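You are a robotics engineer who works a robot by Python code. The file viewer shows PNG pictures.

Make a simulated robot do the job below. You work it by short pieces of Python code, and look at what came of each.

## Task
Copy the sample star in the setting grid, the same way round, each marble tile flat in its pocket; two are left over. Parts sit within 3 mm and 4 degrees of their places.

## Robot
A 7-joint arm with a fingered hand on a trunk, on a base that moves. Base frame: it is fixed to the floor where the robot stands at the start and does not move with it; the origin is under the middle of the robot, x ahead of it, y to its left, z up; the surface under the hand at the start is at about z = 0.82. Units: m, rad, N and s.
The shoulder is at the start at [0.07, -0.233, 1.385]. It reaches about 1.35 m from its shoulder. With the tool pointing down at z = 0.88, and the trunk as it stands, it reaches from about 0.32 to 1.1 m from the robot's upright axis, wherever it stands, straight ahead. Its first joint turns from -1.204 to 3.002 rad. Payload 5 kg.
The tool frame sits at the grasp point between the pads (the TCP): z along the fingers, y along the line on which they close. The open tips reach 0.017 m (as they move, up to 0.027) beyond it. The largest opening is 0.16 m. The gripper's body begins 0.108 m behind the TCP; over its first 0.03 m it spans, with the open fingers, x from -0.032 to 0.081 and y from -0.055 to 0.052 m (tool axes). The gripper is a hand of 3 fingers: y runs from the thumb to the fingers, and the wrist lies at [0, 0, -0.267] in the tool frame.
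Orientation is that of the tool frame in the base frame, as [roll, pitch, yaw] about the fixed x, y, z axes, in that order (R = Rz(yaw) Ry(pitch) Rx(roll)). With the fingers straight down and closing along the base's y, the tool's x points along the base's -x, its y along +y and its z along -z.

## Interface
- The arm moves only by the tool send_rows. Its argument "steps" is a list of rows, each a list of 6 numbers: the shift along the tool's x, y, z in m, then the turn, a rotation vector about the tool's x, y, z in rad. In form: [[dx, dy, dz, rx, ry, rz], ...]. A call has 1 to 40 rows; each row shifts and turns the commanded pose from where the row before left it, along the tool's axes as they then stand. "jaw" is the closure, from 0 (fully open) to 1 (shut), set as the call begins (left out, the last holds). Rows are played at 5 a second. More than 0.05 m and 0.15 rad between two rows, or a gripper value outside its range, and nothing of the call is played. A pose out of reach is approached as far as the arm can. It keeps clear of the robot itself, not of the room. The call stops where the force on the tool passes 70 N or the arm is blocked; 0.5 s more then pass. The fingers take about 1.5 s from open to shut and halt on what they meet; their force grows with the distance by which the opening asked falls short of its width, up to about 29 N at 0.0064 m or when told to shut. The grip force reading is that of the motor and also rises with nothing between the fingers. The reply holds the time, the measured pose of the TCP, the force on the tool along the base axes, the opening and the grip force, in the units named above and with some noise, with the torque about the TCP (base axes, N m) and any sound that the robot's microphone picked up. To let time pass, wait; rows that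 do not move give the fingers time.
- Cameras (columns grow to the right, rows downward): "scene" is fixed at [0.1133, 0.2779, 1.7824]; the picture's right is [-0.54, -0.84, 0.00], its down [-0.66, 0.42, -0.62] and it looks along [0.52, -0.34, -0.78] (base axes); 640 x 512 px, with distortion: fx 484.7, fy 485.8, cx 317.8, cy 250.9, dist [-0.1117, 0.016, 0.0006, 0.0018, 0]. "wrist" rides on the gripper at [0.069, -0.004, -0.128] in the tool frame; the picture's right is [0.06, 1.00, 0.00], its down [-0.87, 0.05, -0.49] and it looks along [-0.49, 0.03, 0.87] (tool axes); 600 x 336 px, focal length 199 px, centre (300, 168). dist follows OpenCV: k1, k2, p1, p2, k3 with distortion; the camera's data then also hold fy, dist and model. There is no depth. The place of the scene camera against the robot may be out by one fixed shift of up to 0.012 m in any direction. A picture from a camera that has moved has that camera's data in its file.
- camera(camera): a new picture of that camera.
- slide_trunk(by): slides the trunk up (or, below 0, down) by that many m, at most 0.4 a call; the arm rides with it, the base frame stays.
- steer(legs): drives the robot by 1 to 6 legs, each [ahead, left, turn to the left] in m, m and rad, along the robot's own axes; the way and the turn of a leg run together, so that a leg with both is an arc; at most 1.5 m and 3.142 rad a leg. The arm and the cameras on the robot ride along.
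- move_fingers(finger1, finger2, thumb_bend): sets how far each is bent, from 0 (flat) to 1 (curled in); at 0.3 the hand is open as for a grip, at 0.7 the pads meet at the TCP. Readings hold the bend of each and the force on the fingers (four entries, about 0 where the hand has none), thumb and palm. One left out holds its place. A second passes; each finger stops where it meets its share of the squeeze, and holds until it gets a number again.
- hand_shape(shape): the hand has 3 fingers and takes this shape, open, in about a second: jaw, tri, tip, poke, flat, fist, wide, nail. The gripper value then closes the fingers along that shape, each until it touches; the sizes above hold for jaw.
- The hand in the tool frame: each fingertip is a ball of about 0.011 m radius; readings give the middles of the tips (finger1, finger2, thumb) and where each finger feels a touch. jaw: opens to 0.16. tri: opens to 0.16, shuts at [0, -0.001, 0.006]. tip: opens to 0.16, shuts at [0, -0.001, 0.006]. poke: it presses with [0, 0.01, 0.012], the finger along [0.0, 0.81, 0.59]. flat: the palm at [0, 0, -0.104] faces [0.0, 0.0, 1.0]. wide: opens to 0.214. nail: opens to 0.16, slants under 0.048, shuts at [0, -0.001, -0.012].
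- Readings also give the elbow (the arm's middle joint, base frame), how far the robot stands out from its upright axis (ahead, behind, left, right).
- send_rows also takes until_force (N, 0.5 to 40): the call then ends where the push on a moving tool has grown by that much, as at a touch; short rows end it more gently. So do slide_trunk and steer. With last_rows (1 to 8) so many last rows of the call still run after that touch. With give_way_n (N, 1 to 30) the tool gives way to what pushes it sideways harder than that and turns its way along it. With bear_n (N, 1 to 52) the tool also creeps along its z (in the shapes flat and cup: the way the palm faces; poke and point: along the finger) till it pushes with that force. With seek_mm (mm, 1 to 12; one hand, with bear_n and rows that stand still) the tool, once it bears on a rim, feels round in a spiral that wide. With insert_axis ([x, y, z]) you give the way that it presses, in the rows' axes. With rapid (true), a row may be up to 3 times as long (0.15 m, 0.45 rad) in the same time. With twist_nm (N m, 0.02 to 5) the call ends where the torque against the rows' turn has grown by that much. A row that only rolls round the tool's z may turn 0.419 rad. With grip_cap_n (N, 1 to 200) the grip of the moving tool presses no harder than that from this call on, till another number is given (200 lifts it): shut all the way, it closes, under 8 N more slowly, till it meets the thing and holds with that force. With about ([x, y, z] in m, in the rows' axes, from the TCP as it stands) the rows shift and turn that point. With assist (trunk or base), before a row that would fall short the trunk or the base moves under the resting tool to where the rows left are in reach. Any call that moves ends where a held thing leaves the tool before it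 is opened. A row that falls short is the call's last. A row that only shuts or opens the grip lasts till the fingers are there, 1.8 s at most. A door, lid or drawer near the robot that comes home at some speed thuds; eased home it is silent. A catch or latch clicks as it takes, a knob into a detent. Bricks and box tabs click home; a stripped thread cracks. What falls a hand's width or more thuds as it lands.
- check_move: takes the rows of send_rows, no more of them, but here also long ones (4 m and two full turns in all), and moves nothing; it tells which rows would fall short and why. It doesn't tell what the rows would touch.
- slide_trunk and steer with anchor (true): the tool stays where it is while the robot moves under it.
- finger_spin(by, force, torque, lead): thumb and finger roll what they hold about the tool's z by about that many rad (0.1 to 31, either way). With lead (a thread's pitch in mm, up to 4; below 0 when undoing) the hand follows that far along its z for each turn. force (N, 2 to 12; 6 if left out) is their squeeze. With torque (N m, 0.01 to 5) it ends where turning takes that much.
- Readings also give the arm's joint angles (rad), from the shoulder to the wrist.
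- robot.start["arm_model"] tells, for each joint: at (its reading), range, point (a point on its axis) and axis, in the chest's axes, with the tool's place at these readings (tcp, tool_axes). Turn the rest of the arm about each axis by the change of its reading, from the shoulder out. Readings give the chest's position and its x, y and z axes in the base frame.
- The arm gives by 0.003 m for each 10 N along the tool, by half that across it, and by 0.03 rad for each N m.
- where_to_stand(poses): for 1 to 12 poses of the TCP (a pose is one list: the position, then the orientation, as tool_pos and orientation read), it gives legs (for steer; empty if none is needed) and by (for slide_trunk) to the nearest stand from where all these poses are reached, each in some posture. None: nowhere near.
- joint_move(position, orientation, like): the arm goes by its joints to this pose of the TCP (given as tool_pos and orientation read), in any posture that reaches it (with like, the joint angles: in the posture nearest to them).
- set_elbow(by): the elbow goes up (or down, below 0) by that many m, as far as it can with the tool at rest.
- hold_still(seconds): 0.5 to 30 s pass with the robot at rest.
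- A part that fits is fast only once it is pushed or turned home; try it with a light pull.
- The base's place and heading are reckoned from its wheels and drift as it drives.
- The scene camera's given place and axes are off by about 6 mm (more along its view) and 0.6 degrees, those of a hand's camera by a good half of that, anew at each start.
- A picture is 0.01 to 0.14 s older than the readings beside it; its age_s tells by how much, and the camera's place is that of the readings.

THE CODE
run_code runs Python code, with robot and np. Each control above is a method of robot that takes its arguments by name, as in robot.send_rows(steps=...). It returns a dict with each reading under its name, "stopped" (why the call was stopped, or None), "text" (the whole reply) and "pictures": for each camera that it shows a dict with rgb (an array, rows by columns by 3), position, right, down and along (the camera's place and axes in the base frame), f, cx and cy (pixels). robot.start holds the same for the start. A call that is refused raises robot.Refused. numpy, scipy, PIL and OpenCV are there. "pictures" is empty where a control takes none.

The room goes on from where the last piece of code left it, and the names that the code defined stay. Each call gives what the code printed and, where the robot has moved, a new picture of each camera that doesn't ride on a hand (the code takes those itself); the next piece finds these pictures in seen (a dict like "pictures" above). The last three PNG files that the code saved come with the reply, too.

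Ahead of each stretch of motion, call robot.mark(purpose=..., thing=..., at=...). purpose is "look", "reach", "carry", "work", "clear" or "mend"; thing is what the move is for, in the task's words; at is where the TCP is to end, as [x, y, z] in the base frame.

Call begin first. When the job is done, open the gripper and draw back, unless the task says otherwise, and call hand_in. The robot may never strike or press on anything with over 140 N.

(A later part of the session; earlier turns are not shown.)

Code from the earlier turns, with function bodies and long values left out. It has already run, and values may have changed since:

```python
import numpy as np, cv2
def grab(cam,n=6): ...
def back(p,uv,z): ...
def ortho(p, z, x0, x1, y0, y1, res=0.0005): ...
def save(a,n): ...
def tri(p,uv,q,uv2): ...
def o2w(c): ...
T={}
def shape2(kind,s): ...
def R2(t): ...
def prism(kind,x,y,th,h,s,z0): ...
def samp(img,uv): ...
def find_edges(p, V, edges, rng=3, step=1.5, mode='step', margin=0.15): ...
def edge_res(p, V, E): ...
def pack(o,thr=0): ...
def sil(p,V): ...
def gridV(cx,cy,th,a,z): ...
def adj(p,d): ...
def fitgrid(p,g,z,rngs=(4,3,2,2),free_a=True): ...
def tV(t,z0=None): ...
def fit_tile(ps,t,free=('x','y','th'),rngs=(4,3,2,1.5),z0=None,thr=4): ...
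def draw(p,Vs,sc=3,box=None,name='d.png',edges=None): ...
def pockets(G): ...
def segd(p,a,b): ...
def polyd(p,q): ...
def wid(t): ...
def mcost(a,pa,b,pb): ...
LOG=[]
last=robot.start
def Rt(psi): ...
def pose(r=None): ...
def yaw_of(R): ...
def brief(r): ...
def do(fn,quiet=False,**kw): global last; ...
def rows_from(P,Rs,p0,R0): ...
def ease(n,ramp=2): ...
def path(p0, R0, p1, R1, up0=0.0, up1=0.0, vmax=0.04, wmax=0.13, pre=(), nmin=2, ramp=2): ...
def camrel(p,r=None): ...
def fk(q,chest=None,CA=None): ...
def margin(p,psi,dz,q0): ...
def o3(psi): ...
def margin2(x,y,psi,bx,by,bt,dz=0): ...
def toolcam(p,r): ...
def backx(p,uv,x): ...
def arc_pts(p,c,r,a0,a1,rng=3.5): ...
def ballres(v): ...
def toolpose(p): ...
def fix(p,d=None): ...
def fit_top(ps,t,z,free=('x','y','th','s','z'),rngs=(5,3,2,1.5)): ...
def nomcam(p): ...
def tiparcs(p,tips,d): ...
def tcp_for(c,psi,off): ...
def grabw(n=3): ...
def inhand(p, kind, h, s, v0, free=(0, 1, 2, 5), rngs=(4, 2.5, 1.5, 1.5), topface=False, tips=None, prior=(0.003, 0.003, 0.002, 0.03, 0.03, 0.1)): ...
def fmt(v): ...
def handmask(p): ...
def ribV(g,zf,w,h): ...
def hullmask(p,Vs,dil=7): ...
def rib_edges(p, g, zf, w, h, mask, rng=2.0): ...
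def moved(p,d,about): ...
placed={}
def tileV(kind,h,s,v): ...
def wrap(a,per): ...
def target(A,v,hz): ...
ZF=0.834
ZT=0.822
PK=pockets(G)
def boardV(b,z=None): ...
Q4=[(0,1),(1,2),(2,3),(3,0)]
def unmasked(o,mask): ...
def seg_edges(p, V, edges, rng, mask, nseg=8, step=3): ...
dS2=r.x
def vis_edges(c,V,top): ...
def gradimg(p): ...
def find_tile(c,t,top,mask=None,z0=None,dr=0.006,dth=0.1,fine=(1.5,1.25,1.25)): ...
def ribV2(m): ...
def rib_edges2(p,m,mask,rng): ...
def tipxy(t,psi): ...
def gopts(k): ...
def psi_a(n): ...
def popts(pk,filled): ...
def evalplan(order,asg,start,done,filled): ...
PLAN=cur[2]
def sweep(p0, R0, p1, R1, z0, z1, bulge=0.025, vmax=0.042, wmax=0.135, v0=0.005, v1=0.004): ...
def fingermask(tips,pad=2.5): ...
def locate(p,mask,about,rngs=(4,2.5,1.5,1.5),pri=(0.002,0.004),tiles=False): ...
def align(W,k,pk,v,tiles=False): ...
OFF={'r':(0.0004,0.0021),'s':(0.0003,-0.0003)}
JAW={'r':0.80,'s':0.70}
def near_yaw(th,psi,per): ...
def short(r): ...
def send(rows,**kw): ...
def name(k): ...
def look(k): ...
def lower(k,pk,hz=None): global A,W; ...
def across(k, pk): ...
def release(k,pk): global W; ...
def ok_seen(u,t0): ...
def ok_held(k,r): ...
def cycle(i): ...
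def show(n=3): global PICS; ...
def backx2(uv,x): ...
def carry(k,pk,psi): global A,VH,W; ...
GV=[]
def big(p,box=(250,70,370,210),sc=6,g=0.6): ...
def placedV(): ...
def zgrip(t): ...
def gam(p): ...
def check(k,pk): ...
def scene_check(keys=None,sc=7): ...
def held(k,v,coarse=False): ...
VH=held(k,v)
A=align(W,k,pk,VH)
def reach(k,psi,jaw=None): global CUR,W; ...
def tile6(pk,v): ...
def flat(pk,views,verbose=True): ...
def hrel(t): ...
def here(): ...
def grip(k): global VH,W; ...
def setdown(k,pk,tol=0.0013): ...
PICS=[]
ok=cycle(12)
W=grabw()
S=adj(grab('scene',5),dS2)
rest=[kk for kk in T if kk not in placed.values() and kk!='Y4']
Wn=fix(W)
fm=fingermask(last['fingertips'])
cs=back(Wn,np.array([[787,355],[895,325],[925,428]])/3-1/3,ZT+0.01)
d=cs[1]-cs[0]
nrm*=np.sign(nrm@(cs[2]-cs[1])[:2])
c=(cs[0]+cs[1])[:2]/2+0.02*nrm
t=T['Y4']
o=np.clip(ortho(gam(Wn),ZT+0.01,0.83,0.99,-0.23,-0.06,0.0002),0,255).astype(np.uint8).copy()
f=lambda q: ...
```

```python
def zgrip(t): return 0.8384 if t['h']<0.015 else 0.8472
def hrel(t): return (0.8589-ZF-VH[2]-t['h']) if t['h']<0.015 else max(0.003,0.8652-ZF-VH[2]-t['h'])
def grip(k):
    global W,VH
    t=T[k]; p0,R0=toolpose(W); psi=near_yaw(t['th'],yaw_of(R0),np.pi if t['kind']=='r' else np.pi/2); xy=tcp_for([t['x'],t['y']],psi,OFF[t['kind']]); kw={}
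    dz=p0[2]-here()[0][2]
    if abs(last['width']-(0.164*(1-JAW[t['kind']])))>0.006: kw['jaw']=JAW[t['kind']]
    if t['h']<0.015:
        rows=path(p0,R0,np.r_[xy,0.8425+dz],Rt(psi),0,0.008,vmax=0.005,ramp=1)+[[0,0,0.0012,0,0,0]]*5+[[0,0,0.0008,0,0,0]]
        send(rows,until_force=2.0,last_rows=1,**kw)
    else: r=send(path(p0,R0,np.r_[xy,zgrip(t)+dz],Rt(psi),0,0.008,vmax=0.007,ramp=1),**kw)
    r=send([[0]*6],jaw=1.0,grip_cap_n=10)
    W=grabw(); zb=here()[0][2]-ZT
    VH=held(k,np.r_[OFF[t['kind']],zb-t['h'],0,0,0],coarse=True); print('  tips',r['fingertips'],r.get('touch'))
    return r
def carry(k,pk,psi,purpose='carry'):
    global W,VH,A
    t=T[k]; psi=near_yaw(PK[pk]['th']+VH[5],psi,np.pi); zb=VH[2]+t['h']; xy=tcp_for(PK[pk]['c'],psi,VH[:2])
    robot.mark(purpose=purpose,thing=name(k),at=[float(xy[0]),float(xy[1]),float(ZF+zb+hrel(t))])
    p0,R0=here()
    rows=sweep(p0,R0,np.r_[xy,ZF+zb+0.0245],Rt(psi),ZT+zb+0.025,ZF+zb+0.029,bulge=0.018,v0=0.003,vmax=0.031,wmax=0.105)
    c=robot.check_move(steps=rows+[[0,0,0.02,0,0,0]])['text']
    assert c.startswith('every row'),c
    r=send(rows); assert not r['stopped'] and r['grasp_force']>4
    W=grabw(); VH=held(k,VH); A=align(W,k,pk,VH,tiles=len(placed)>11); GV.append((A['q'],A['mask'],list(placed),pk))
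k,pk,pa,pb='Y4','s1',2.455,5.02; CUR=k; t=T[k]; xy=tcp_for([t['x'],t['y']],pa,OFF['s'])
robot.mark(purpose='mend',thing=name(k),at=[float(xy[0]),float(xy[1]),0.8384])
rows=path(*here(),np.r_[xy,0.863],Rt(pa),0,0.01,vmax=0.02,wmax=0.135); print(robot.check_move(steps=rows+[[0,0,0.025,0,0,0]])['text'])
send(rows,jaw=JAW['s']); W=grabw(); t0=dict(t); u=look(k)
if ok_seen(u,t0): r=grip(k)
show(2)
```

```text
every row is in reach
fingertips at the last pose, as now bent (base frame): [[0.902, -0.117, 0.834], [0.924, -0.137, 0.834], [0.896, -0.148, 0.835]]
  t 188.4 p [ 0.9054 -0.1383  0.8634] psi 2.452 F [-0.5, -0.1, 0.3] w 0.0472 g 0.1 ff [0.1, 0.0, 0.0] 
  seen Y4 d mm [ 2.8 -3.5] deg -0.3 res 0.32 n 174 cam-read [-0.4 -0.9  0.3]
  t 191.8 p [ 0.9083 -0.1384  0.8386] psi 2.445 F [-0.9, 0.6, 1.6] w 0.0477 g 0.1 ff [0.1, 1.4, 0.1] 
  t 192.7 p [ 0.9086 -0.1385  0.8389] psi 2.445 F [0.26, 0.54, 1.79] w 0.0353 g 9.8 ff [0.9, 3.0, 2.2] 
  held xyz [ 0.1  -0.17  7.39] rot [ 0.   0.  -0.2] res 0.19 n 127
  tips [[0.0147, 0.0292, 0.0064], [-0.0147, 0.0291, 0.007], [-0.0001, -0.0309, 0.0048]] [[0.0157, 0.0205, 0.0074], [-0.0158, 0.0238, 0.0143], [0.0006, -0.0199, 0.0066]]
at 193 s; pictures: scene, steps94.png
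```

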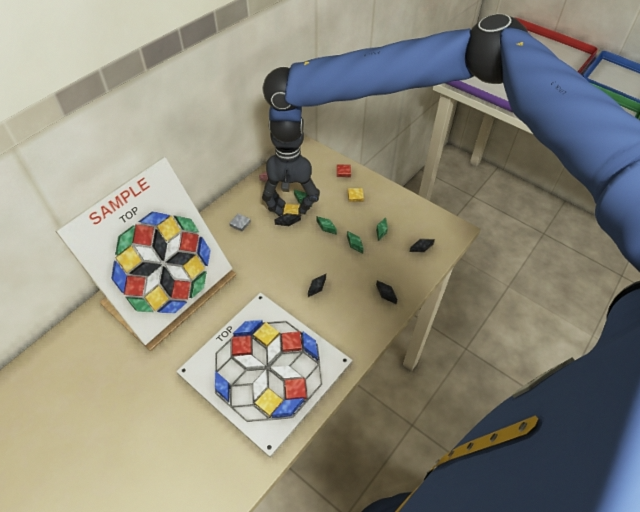

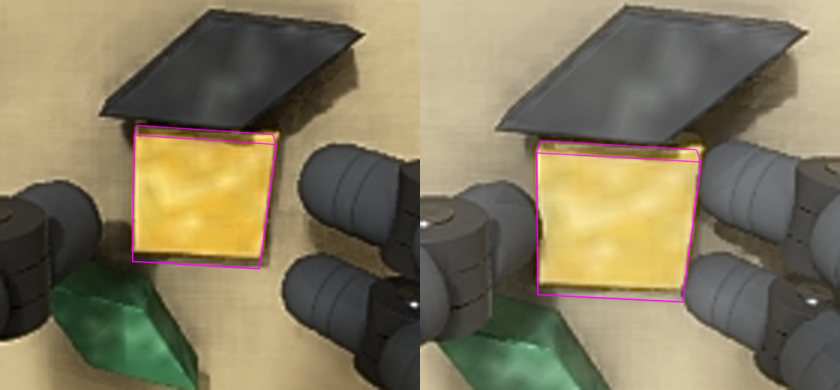

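```python
W=grabw(); VH=held(k,np.array([0.003,-0.0002,0.0072,0,0,0])); v=VH.copy()
rows=[[-0.0005,0,-0.002,0,0,0],[-0.001,0,-0.004,0,0,0],[-0.0005,0,-0.006,0,0,0],[0,0,-0.006,0,0,0],[0,0,-0.005,0,0,0]]
r=send(rows); print(r['fingertips'],r.get('touch')); W=grabw(); VH=held(k,VH); show(2)
```

```text
held xyz [ 3.14 -0.24  7.2 ] rot [ 0.    0.   -0.24] res 0.29 n 117 [(0, 1), (1, 2), (2, 3), (3, 0)]
  t 194.2 p [ 0.9098 -0.1392  0.8636] psi 2.445 F [0.2, -0.5, 0.2] w 0.0364 g 10.1 ff [4.4, 4.1, 8.3] 
[[0.016, 0.029, 0.0058], [-0.0146, 0.0282, 0.0068], [0.0003, -0.0292, 0.0049]] [[0.0152, 0.0196, 0.0073], [-0.0149, 0.0205, 0.0063], [0.0, -0.0204, 0.0062]]
  held xyz [3.81 0.66 7.2 ] rot [ 0.    0.   -0.43] res 0.18 n 133 [(0, 1), (1, 2), (2, 3), (3, 0)]
at 194 s; pictures: scene, steps95.png
```

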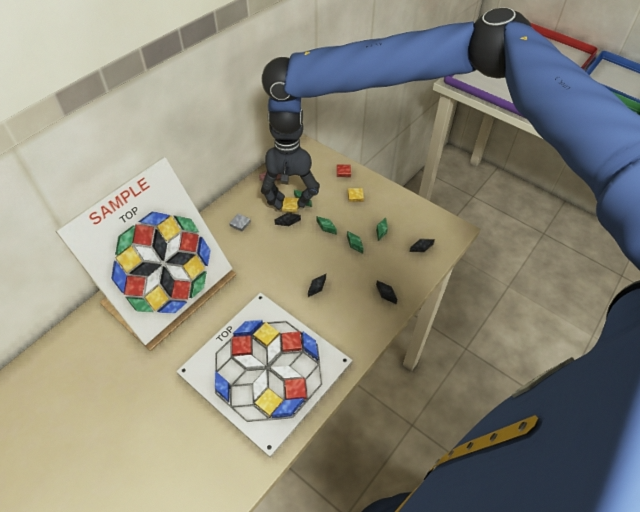

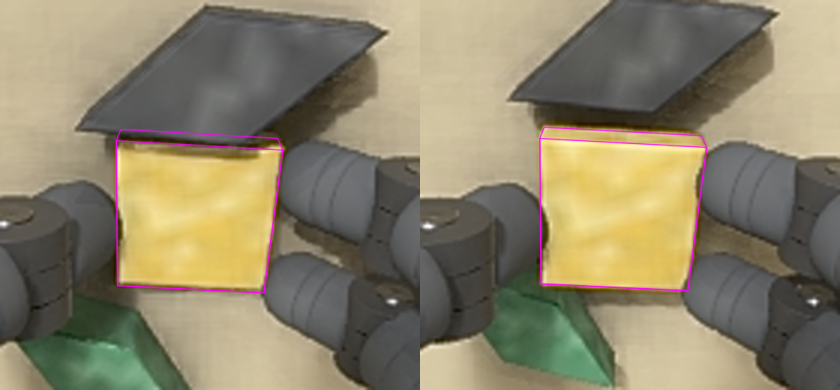

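```python
W=grab('wrist',6)
v2,res,n,c_,V=inhand(W,'s',0.01,0.04,VH,free=(0,1,2,5),topface=True,tips=last['fingertips'],rngs=(1.5,1.25)); print(fmt(v2),res,n)
v3,res,n,c_,V=inhand(W,'s',0.01,0.04,VH,free=range(6),topface=True,tips=last['fingertips'],rngs=(1.5,1.25),prior=(0.003,0.003,0.002,0.1,0.1,0.1)); print(fmt(v3),res,n)
for q,m,pl,pk_ in GV:
    if pk_ in('s7','s3') and pk_ not in pl:
        for fr in ((0,1,2,5),range(6)):
            a,res,n,_,_=inhand(q,'s',0.01,0.04,[0.0005,0.0004,0.0072,0,0,0],free=fr,topface=True,tips=last['fingertips'],rngs=(1.5,1.25),prior=(0.003,0.003,0.002,0.1,0.1,0.1)); print(pk_,fmt(a),res,n)
        ref=q
save(np.hstack([big(ref,box=(240,90,370,200),sc=7,g=1),big(W,box=(240,90,370,200),sc=7,g=1)]),'a.png')
```

```text
xyz [3.89 0.7  7.01] rot [ 0.    0.   -0.54] 0.14477798716799994 117
xyz [2.86 0.68 9.68] rot [-0.83 -3.16 -1.02] 0.12873047375794727 117
s7 xyz [0.04 0.49 7.7 ] rot [ 0.    0.   -1.11] 0.19031043612066034 114
s7 xyz [-0.21  0.54  8.31] rot [ 0.44 -0.88 -0.98] 0.14434546501562115 116
s3 xyz [1.03 0.31 7.28] rot [0.   0.   0.22] 0.1633979316276718 114
s3 xyz [0.59 0.32 8.24] rot [-0.27 -1.73 -0.04] 0.1258300847153011 116
at 194 s; pictures: a.png
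```

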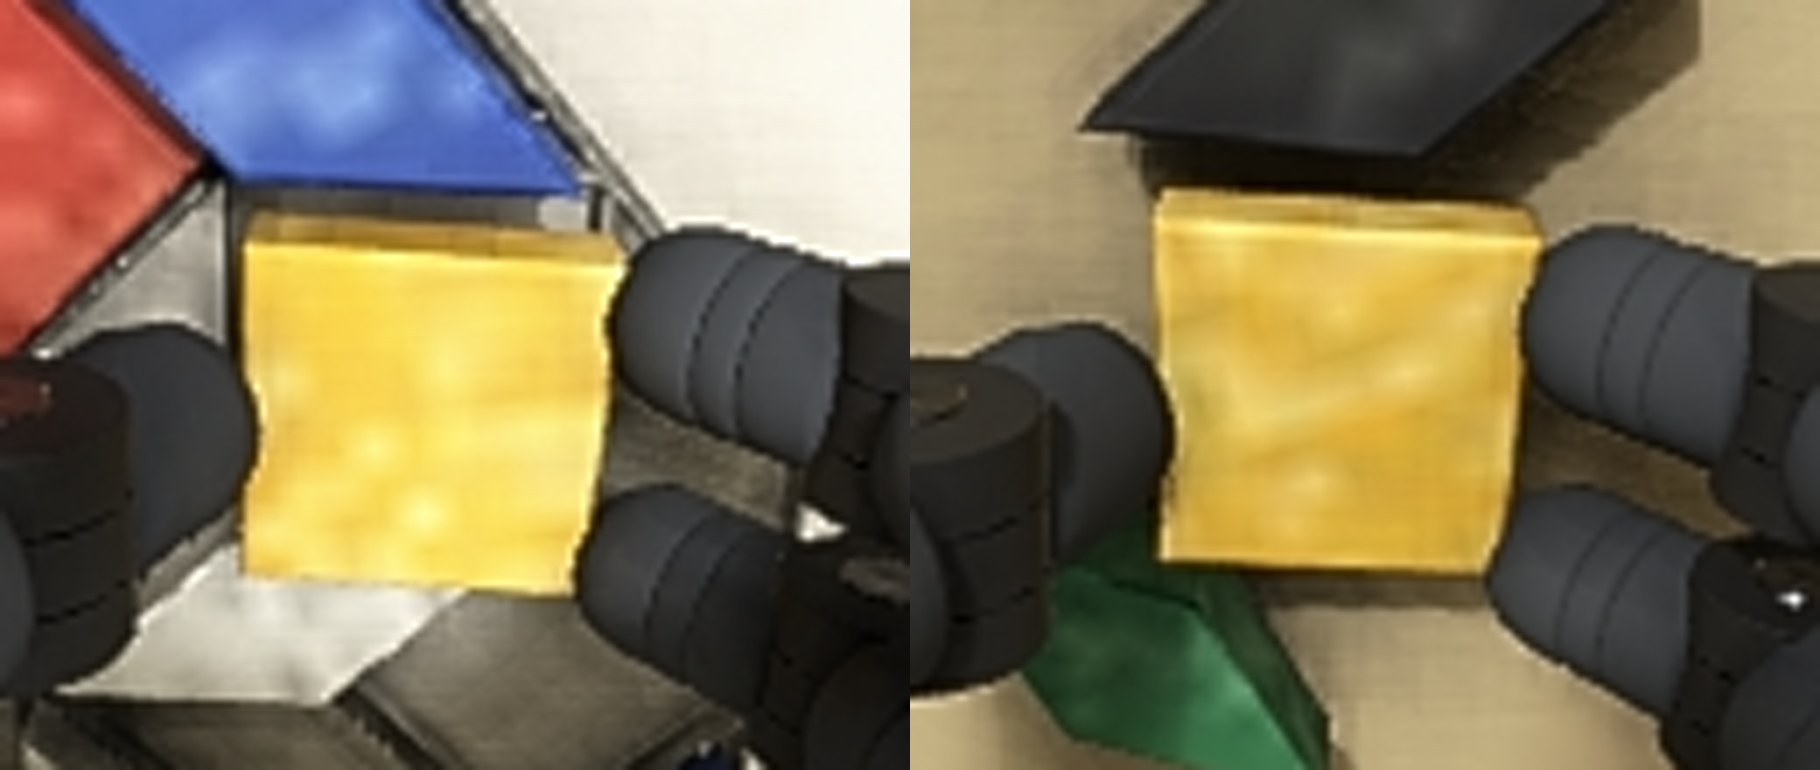

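```python
VH=held(k,VH); VH=held(k,VH); v=VH.copy()
r=do('hold_still',quiet=True,seconds=1.0); short(r); W=grabw(); VH=held(k,VH); PICS=PICS[-1:]
if abs(VH-v)[:2].max()<0.00015:
    v=VH.copy(); carry(k,pk,pb)
    if abs(VH-v)[:2].max()<0.0012 and np.linalg.norm(A['x'][:3])<0.004: print(setdown(k,pk))
show(3)
```

```text
held xyz [3.82 0.69 7.2 ] rot [ 0.    0.   -0.49] res 0.16 n 133 [(0, 1), (1, 2), (2, 3), (3, 0)]
  held xyz [3.82 0.69 7.2 ] rot [ 0.    0.   -0.51] res 0.16 n 133 [(0, 1), (1, 2), (2, 3), (3, 0)]
  t 195.2 p [ 0.9097 -0.1393  0.8633] psi 2.445 F [0.27, 0.01, -0.5] w 0.0364 g 10.5 ff [4.4, 4.1, 8.3] 
  held xyz [3.82 0.69 7.2 ] rot [ 0.    0.   -0.51] res 0.17 n 133 [(0, 1), (1, 2), (2, 3), (3, 0)]
  t 201.3 p [0.5724 0.2061 0.8742] psi 5.014 F [0.0, -0.1, -1.0] w 0.0360 g 9.6 ff [4.2, 4.1, 8.2] 
  held xyz [3.3 0.5 7.2] rot [ 0.    0.   -0.79] res 0.27 n 123 [(0, 1), (1, 2), (2, 3), (3, 0)]
  tile-pocket mm [-0.97 -0.15 23.24] deg 0.25 | vis-cam [ 0.6 -0.9  0.1] vis-read [0.6 1.2 0.2] [-0.002   0.0069 -0.0002] res 0.24 [109, 62, 124]
  t 202.7 p [0.5734 0.2064 0.8594] psi 5.013 F [0.4, 0.6, -0.6] w 0.0360 g 9.9 ff [4.4, 3.6, 7.8] 
  tile-pocket mm [-0.31 -0.18  8.05] deg 0.18 | vis-cam [-1.2 -0.7 -1. ] vis-read [ 0.2  0.9 -0.1] [-0.0039  0.0082  0.0026] res 0.25 [108, 71, 143]
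  t 203.9 p [0.5735 0.2064 0.8598] psi 5.013 F [0.27, -0.11, -0.36] w 0.0477 g 0.0 ff [0.0, 0.0, 0.1] 
  SET Y4 s1 off (tool x,y) mm [-0.26 -0.02] deg 0.59 res 0.29
True
at 204 s; pictures: scene, steps99.png
```

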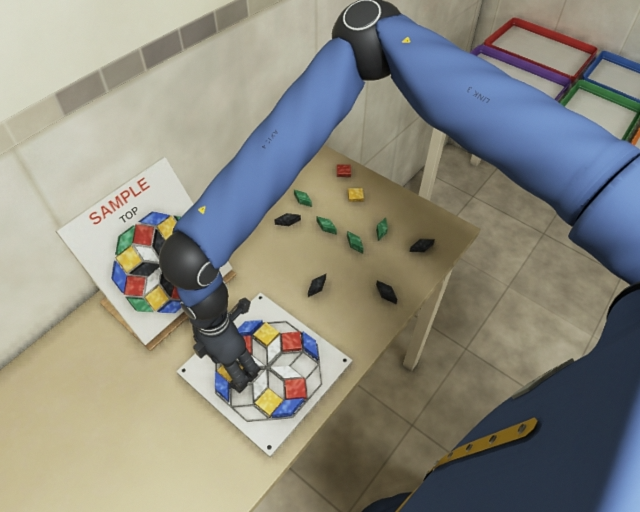

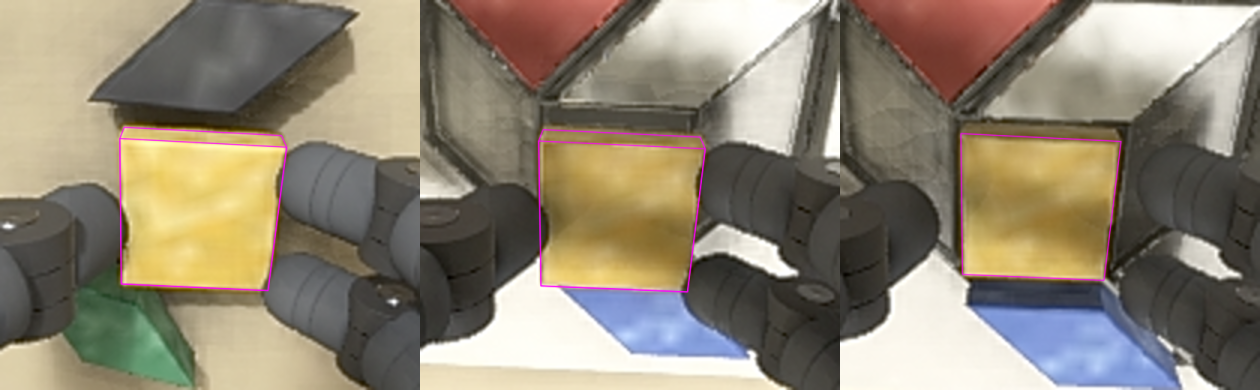

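```python
def grip(k):
    global W,VH
    t=T[k]; p0,R0=toolpose(W); psi=near_yaw(t['th'],yaw_of(R0),np.pi if t['kind']=='r' else np.pi/2); xy=tcp_for([t['x'],t['y']],psi,OFF[t['kind']]); kw={}
    dz=p0[2]-here()[0][2]
    if abs(last['width']-(0.164*(1-JAW[t['kind']])))>0.006: kw['jaw']=JAW[t['kind']]
    if t['h']<0.015:
        rows=path(p0,R0,np.r_[xy,0.8425+dz],Rt(psi),0,0.008,vmax=0.005,ramp=1)+[[0,0,0.0012,0,0,0]]*5+[[0,0,0.0004,0,0,0]]
        send(rows,until_force=2.0,last_rows=1,**kw)
    else: r=send(path(p0,R0,np.r_[xy,zgrip(t)+dz],Rt(psi),0,0.008,vmax=0.007,ramp=1),**kw)
    r=send([[0]*6]*3,jaw=1.0,grip_cap_n=11)
    if r['finger forces'][4]<6: r=do('hold_still',quiet=True,seconds=0.5); short(r)
    W=grabw(); zb=here()[0][2]-ZT
    VH=held(k,np.r_[OFF[t['kind']],zb-t['h'],0,0,0],coarse=True); print('  tips',r['fingertips'],r.get('touch'))
    return r
def ok_held(k,r): 
    o=OFF[T[k]['kind']]; return r['finger forces'][4]>5.5 and abs(VH[0]-o[0])<0.0028 and abs(VH[1]-o[1])<0.002 and abs(VH[5])<0.06
ok=cycle(13); print(ok)
if ok: print(cycle(14))
show(4)
```

```text
R4 s2
  t 209.4 p [ 0.9604 -0.3461  0.8606] psi 4.109 F [-0.1, 0.1, 0.1] w 0.0481 g 0.1 ff [0.1, 0.1, 0.0] 
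  seen R4 d mm [1.1 3.7] deg 0.9 res 0.18 n 148 cam-read [1.1 1.3 0. ]
  t 212.1 p [ 0.9607 -0.3442  0.8387] psi 4.128 F [-0.1, 0.7, -0.3] w 0.0481 g 0.1 ff [0.0, 0.0, 0.1] 
  t 213.4 p [ 0.9607 -0.3442  0.8386] psi 4.129 F [-0.11, 0.16, 0.52] w 0.0347 g 11.0 ff [4.8, 4.9, 9.9] 
  held xyz [0.58 0.69 6.8 ] rot [0.   0.   0.11] res 0.31 n 112
  tips [[0.0151, 0.0278, 0.0054], [-0.0152, 0.0281, 0.0055], [-0.0001, -0.0291, 0.0054]] [[0.0146, 0.0203, 0.0072], [-0.0157, 0.0202, 0.0072], [0.0001, -0.0205, 0.0071]]
  t 219.5 p [0.5168 0.2099 0.8709] psi 4.241 F [-0.3, -0.3, -0.7] w 0.0347 g 10.5 ff [5.0, 4.8, 9.5] 
  held xyz [0.2  0.36 6.8 ] rot [0.   0.   0.24] res 0.28 n 116 [(0, 1), (1, 2), (2, 3), (3, 0)]
  tile-pocket mm [ 0.73  0.68 21.23] deg -0.02 | vis-cam [ 0.1 -1.4  0.2] vis-read [ 0.2 -0.2  1.1] [-0.0002  0.001   0.0031] res 0.16 [104, 80, 144]
  t 221.3 p [0.5158 0.2087 0.8584] psi 4.241 F [0.0, 0.6, -0.2] w 0.0347 g 10.5 ff [5.0, 5.9, 9.5] 
  tile-pocket mm [-0.08 -0.29  7.51] deg 0.03 | vis-cam [0.  0.5 0. ] vis-read [ 0.4  0.  -0.1] [0.0021 0.0016 0.0028] res 0.16 [112, 75, 149]
  t 222.8 p [0.5154 0.2085 0.8585] psi 4.238 F [-0.78, 0.08, 0.44] w 0.0481 g 0.0 ff [0.1, 0.1, 2.1] 
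  SET R4 s2 off (tool x,y) mm [-0.06 -0.57] deg 0.03 res 0.26
True
Y2 s5
  t 228.0 p [ 0.8627 -0.3185  0.8571] psi 4.176 F [-0.4, -0.8, 0.1] w 0.0481 g 0.1 ff [0.0, 0.0, 0.0] 
  seen Y2 d mm [0.1 3.4] deg 0.7 res 0.17 n 188 cam-read [0.1 0.3 0.8]
  t 230.5 p [ 0.8638 -0.3179  0.839 ] psi 4.185 F [-0.8, 1.3, -0.5] w 0.0482 g 0.2 ff [0.1, 0.1, 0.1] stopped in row 10: the force on the tool changed by as much 
  t 231.8 p [ 0.863  -0.3172  0.8387] psi 4.185 F [0.37, 0.02, 0.3] w 0.0361 g 11.1 ff [4.6, 4.4, 8.8] 
  held xyz [0.49 0.72 6.91] rot [ 0.    0.   -0.03] res 0.28 n 144
  tips [[0.0149, 0.0291, 0.0057], [-0.0152, 0.029, 0.0062], [0.0007, -0.029, 0.0049]] [[0.0147, 0.0196, 0.0064], [-0.0146, 0.0209, 0.0068], [0.0, -0.0188, 0.006]]
  t 237.5 p [0.5051 0.0682 0.8729] psi 5.017 F [-1.1, 0.1, -0.7] w 0.0368 g 11.2 ff [5.5, 4.2, 9.4] 
  held xyz [0.2  0.85 6.91] rot [ 0.    0.   -0.12] res 0.19 n 126 [(0, 1), (1, 2), (2, 3), (3, 0)]
  tile-pocket mm [-1.16  0.93 22.72] deg -0.19 | vis-cam [-1.7 -0.3  0.1] vis-read [-1.   0.7  0.7] [-0.0028 -0.0005  0.0005] res 0.14 [14, 171, 54]
  t 238.7 p [0.507  0.0672 0.8577] psi 5.027 F [-0.4, 0.4, -1.0] w 0.0368 g 10.8 ff [5.5, 4.1, 9.4] 
  tile-pocket mm [ 0.32 -0.08  7.38] deg 0.32 | vis-cam [-2.7  0.3  1.3] vis-read [-1.4  0.7  0.6] [ 0.0007 -0.0033  0.0002] res 0.13 [32, 186, 42]
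  t 240.2 p [0.5063 0.0671 0.8597] psi 5.028 F [-1.43, 0.51, 0.36] w 0.0477 g 0.0 ff [0.0, 0.1, 3.4] 
  SET Y2 s5 off (tool x,y) mm [-0.93 -0.18] deg 0.81 res 0.33
True
at 240 s; pictures: scene, steps111.png
```

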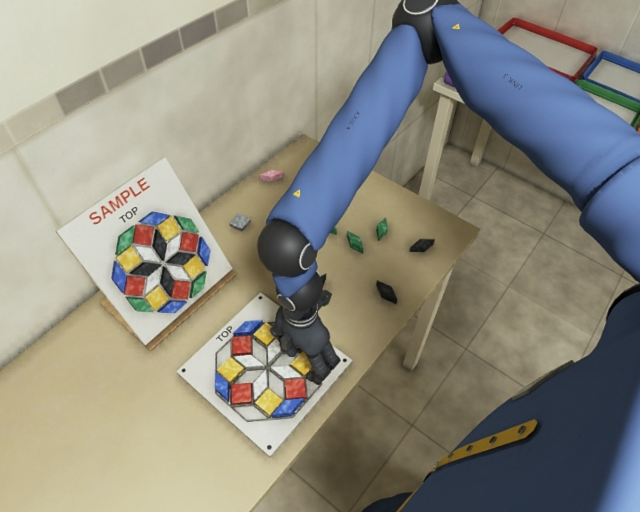

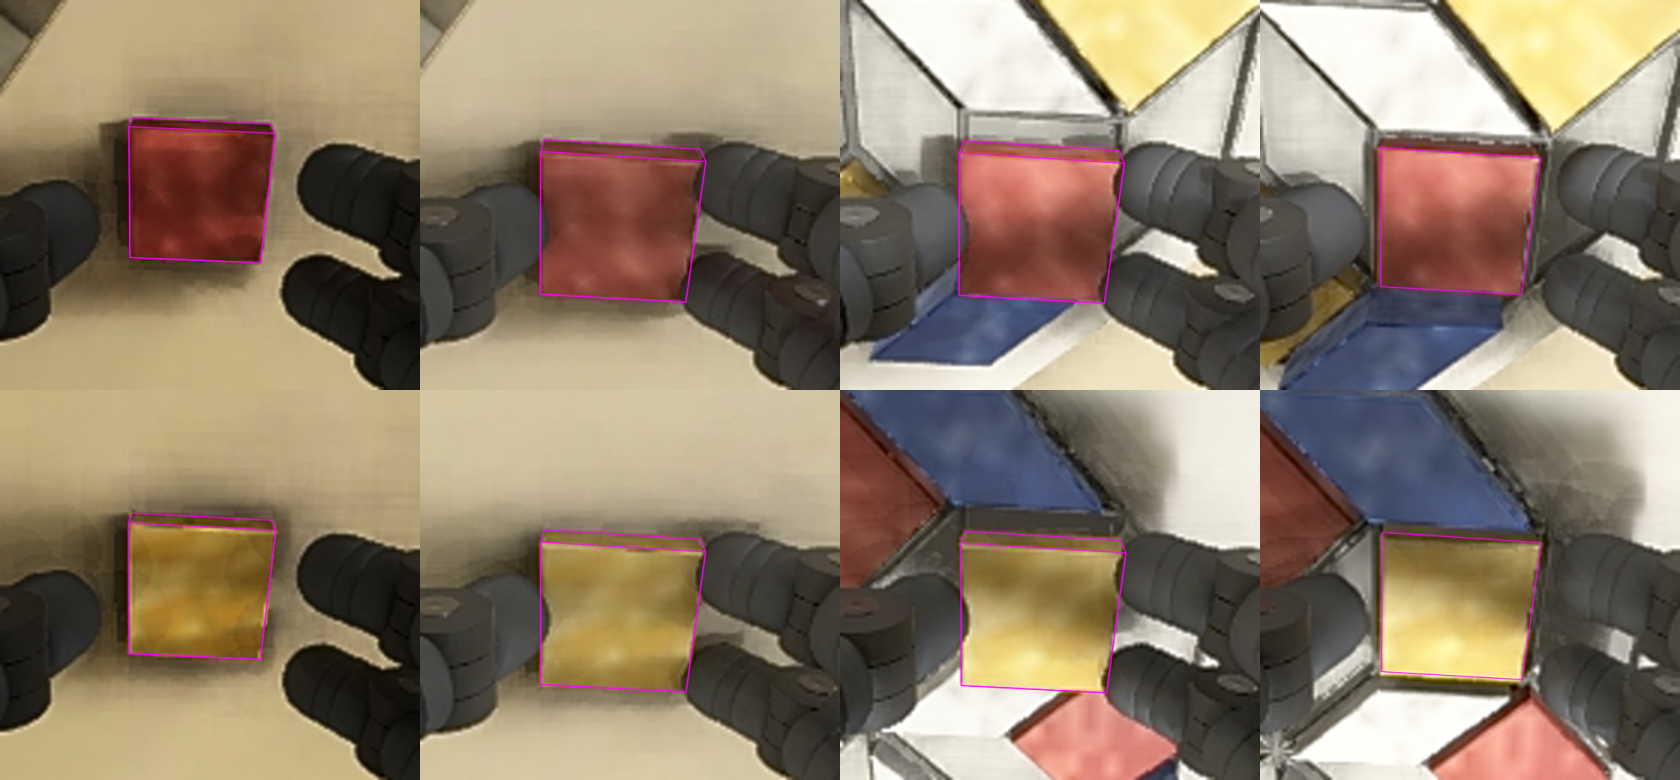

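```python
k,pk,pa,pb=PLAN[15]; t0=dict(T[k]); u=reach(k,pa)
scene_check()
for pk_ in placed: flat(pk_,GV)
show(1)
```

```text
t 242.7 p [ 0.6662 -0.0657  0.864 ] psi 5.044 F [0.5, -0.7, -0.5] w 0.0483 g 0.0 ff [0.0, 0.0, 0.0] 
  seen K1 d mm [ 1.2 -0.1] deg 0.3 res 0.15 n 118 cam-read [-0.1  0.3 -0.5]
i0 W1 [0.7 0.5] deg -0.0 res 0.09
i4 W3 [-0.2 -0.7] deg 0.3 res 0.06
i6 W4 [ 1.3 -0.8] deg -0.7 res 0.05
i2 W2 [-0.4  0.2] deg 0.1 res 0.16
o3 B2 [1.2 3.2] deg -0.4 res 0.20
o7 B1 [ 0.6 -0.4] deg -0.4 res 0.16
o5 B4 [-1.2 -1.2] deg 1.6 res 0.26
o1 B3 [ 4.3 -1.1] deg -1.9 res 0.18
s7 Y3 [ 1.2 -1.2] deg 0.5 res 0.06
s0 R2 [-3.9  1.8] deg -0.2 res 0.10
s4 R1 [-1.2 -1.8] deg 2.2 res 0.44
s3 Y1 [ 0.7 -1. ] deg 0.4 res 0.16
s6 R3 [ 1.4 -0.9] deg -0.6 res 0.12
s1 Y4 [1.3 0.1] deg -0.2 res 0.06
s2 R4 [ 0.8 -1.5] deg 0.4 res 0.10
s5 Y2 [ 1.3 -1. ] deg 0.1 res 0.12
i0 W1 xy [-0.4  0.3] z 0.1 tilt [-3.  -2.3] yaw 0.9 size -0.3 corners z [-0.1 -0.9  0.3  1.1] views 9 res 0.17
i4 W3 xy [-0.5 -0.2] z 0.3 tilt [-0.3 -0.2] yaw -0.6 size -0.1 corners z [0.3 0.4 0.3 0.2] views 20 res 0.20
i6 W4 xy [ 0.8 -0.3] z 0.4 tilt [ 0.2 -0.7] yaw -1.3 size -0.4 corners z [0.5 0.5 0.2 0.2] views 17 res 0.20
i2 W2 xy [-0.7  0.4] z 0.3 tilt [ 0.7 -0.1] yaw 1.2 size -0.3 corners z [ 0.5  0.1 -0.   0.4] views 14 res 0.14
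o3 B2 xy [0.2 1.1] z 0.0 tilt [0.3 0.3] yaw 0.1 size -0.8 corners z [-0.1 -0.   0.2  0.1] views 15 res 0.26
o7 B1 xy [-0.1  0.2] z -0.1 tilt [-0.4 -1.4] yaw -0.2 size -0.9 corners z [-0.3 -0.5  0.   0.2] views 9 res 0.15
o5 B4 xy [ 1.  -0.3] z -0.1 tilt [0.8 0.1] yaw -0.3 size -0.2 corners z [-0.2  0.1  0.  -0.3] views 14 res 0.25
o1 B3 xy [1.9 0. ] z -0.4 tilt [-0.3  0.4] yaw 0.6 size -0.4 corners z [-0.2 -0.3 -0.6 -0.5] views 9 res 0.16
s7 Y3 xy [ 0.1 -0.6] z 0.8 tilt [ 0.  -0.3] yaw 0.2 size -0.2 corners z [0.8 0.6 0.7 0.9] views 8 res 0.14
s0 R2 xy [ 0.  -0.9] z 1.3 tilt [1.9 0.8] yaw 0.2 size -0.6 corners z [1.2 2.3 1.4 0.3] views 5 res 0.19
s4 R1 xy [-0.5 -0.2] z 0.3 tilt [-3.   0.3] yaw 0.9 size 0.3 corners z [ 0.9  1.7 -0.3 -1.1] views 9 res 0.29
s3 Y1 xy [-0.1 -0.7] z 0.3 tilt [-1.9  0.7] yaw 0.4 size -0.3 corners z [ 1.3  0.4 -0.7  0.2] views 5 res 0.13
s6 R3 xy [1.5 3.3] z -11.9 tilt [ 5.2 -1.2] yaw 1.2 size 5.1 corners z [-14.4 -10.3  -9.4 -13.5] views 4 res 0.26
s1 Y4 xy [-0.2  0.7] z -0.3 tilt [-1.5 -0.2] yaw 0.6 size -0.1 corners z [-0.7  0.3  0.1 -0.9] views 1 res 0.10
s2 R4 xy [ 0.2 -0.6] z 0.4 tilt [ 0.7 -1.9] yaw -0.2 size 0.1 corners z [ 0.5 -0.5  0.4  1.4] views 1 res 0.15
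s5 Y2 xy [-0.2  1.5] z -0.5 tilt [-1.8  0. ] yaw 0.3 size -0.1 corners z [-0.1 -1.3 -0.9  0.3] views 1 res 0.17
at 243 s; pictures: scene, scene112.png, steps112.png
```

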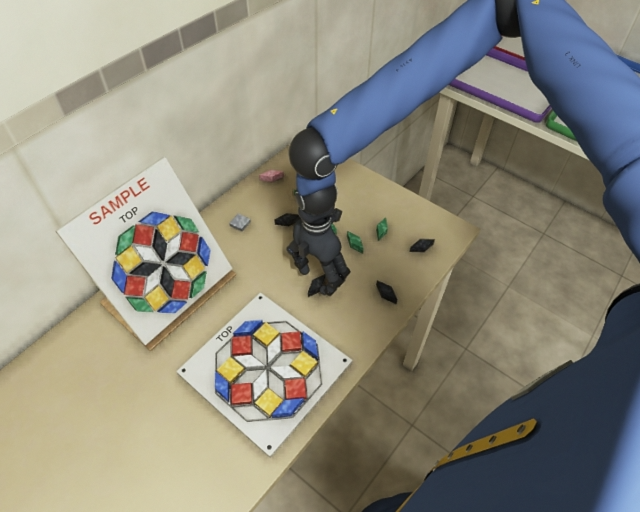

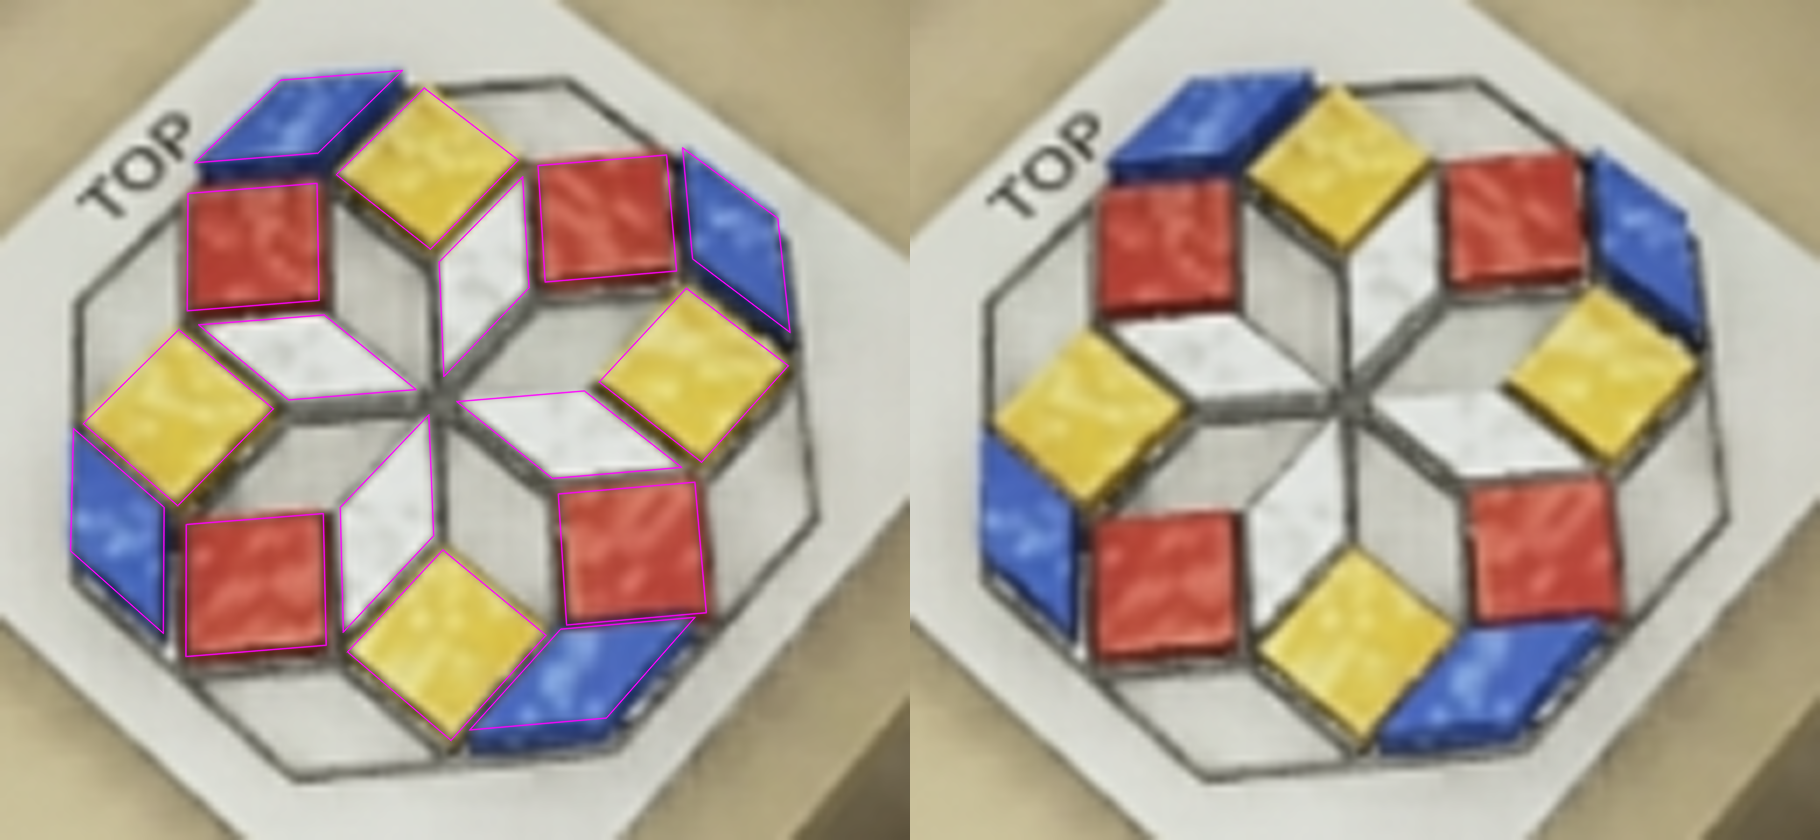

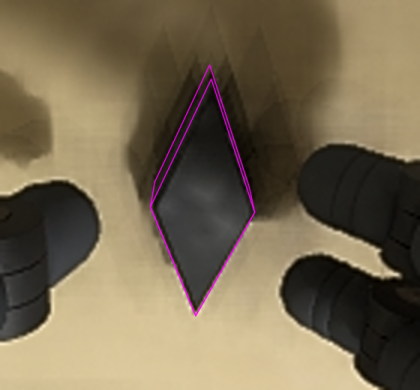

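```python
def zgrip(t): return 0.8384 if t['h']<0.015 else 0.8478
r=grip(k)
if ok_held(k,r):
    v=VH.copy(); carry(k,pk,pb)
    draw(gam(A['q']),[A['Vw']]+[V[:4] for V in placedV() if ((V-A['q']['position'])@A['q']['along']).min()>0.03],sc=2.5,name='a.png')
    if abs(VH-v)[:2].max()<0.0012 and np.linalg.norm(A['x'][:3])<0.004: print(hrel(T[k]),setdown(k,pk))
show(3)
```

```text
t 244.0 p [ 0.6658 -0.0631  0.8481] psi 5.044 F [-1.2, 0.5, 1.1] w 0.0314 g 0.0 ff [0.0, 0.0, 0.0] 
  t 245.3 p [ 0.6659 -0.0634  0.8481] psi 5.044 F [-0.1, -0.01, 0.36] w 0.0201 g 10.8 ff [4.3, 4.8, 9.2] 
  held xyz [0.98 2.94 5.64] rot [0.  0.  0.4] res 0.17 n 100
  tips [[0.0154, 0.0196, 0.0063], [-0.0148, 0.0201, 0.0059], [0.0001, -0.0213, 0.0037]] [[0.0121, 0.0122, 0.0059], [-0.0119, 0.0112, 0.0068], [0.0001, -0.0117, 0.0072]]
  t 248.5 p [0.5442 0.1765 0.885 ] psi 4.646 F [-0.7, 0.6, -1.0] w 0.0202 g 10.9 ff [4.3, 4.9, 8.9] 
  held xyz [1.63 2.56 5.64] rot [ 0.    0.   -0.17] res 0.28 n 70 [(0, 1), (1, 2), (2, 3)]
  tile-pocket mm [-0.5  -2.49 26.18] deg 1.19 | vis-cam [-1.   1.1  0.3] vis-read [ 0.7 -0.2  0.8] [-0.0038  0.0057  0.0026] res 0.15 [78, 79, 119]
  t 249.9 p [0.546  0.1791 0.8661] psi 4.623 F [-0.7, -0.7, 3.9] w 0.0203 g 10.4 ff [4.7, 5.9, 13.5] 
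  tile-pocket mm [ 0.63 -0.01  6.28] deg -0.16 | vis-cam [-0.1 -0.3  0.4] vis-read [ 0.1 -0.4 -0.2] [-0.0017  0.0054  0.003 ] res 0.13 [89, 77, 126]
  t 251.7 p [0.5462 0.179  0.8663] psi 4.621 F [-0.08, -0.09, 0.98] w 0.0308 g 0.0 ff [0.3, 0.3, 0.0] 
  SET K1 i1 off (tool x,y) mm [ 1.04 -1.7 ] deg 1.77 res 0.28
0.005559250330656962 False
at 252 s; pictures: scene, a.png, steps117.png
```

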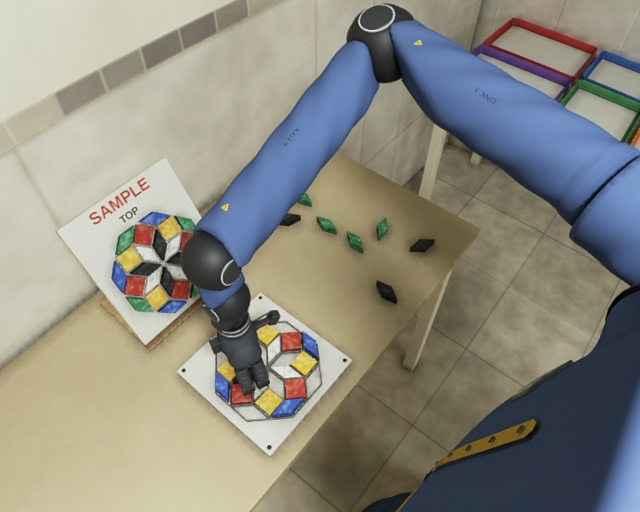

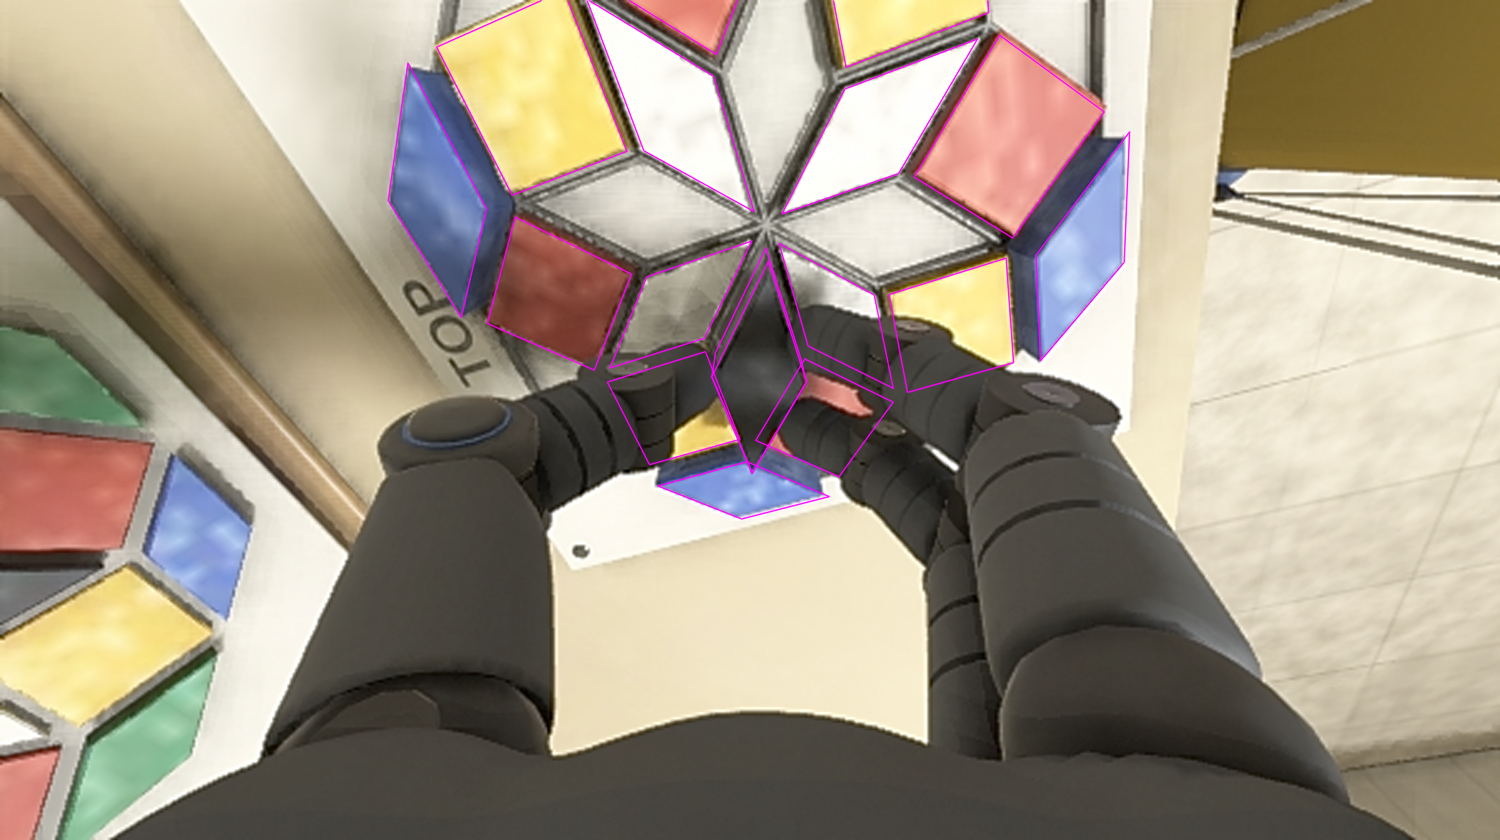

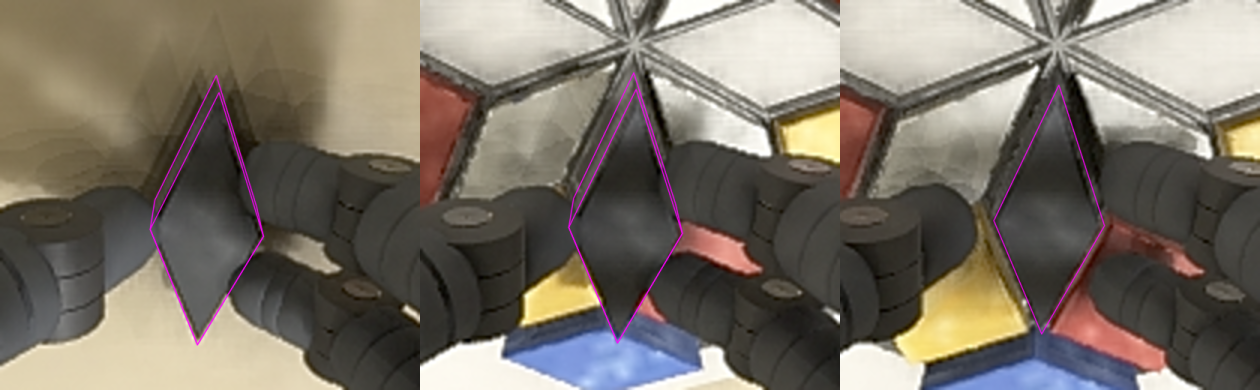

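```python
W=grab('wrist',10); q=dict(GV[-1][0],rgb=W['rgb'])
g=dict(q,rgb=255*(np.clip(q['rgb']/160,0,1))**0.6)
a=draw(g,[],sc=8,box=(255,75,360,205),name=None); b=draw(g,[placedV()[-1]],sc=8,box=(255,75,360,205),name=None)
save(np.hstack([a,b]),'a.png'); flat('i1',GV)
```

```text
i1 K1 xy [0.8 0.7] z 0.4 tilt [-3.   0.1] yaw 0.1 size 0.0 corners z [-1.5  0.4  2.3  0.5] views 1 res 0.10
at 252 s; pictures: a.png
```

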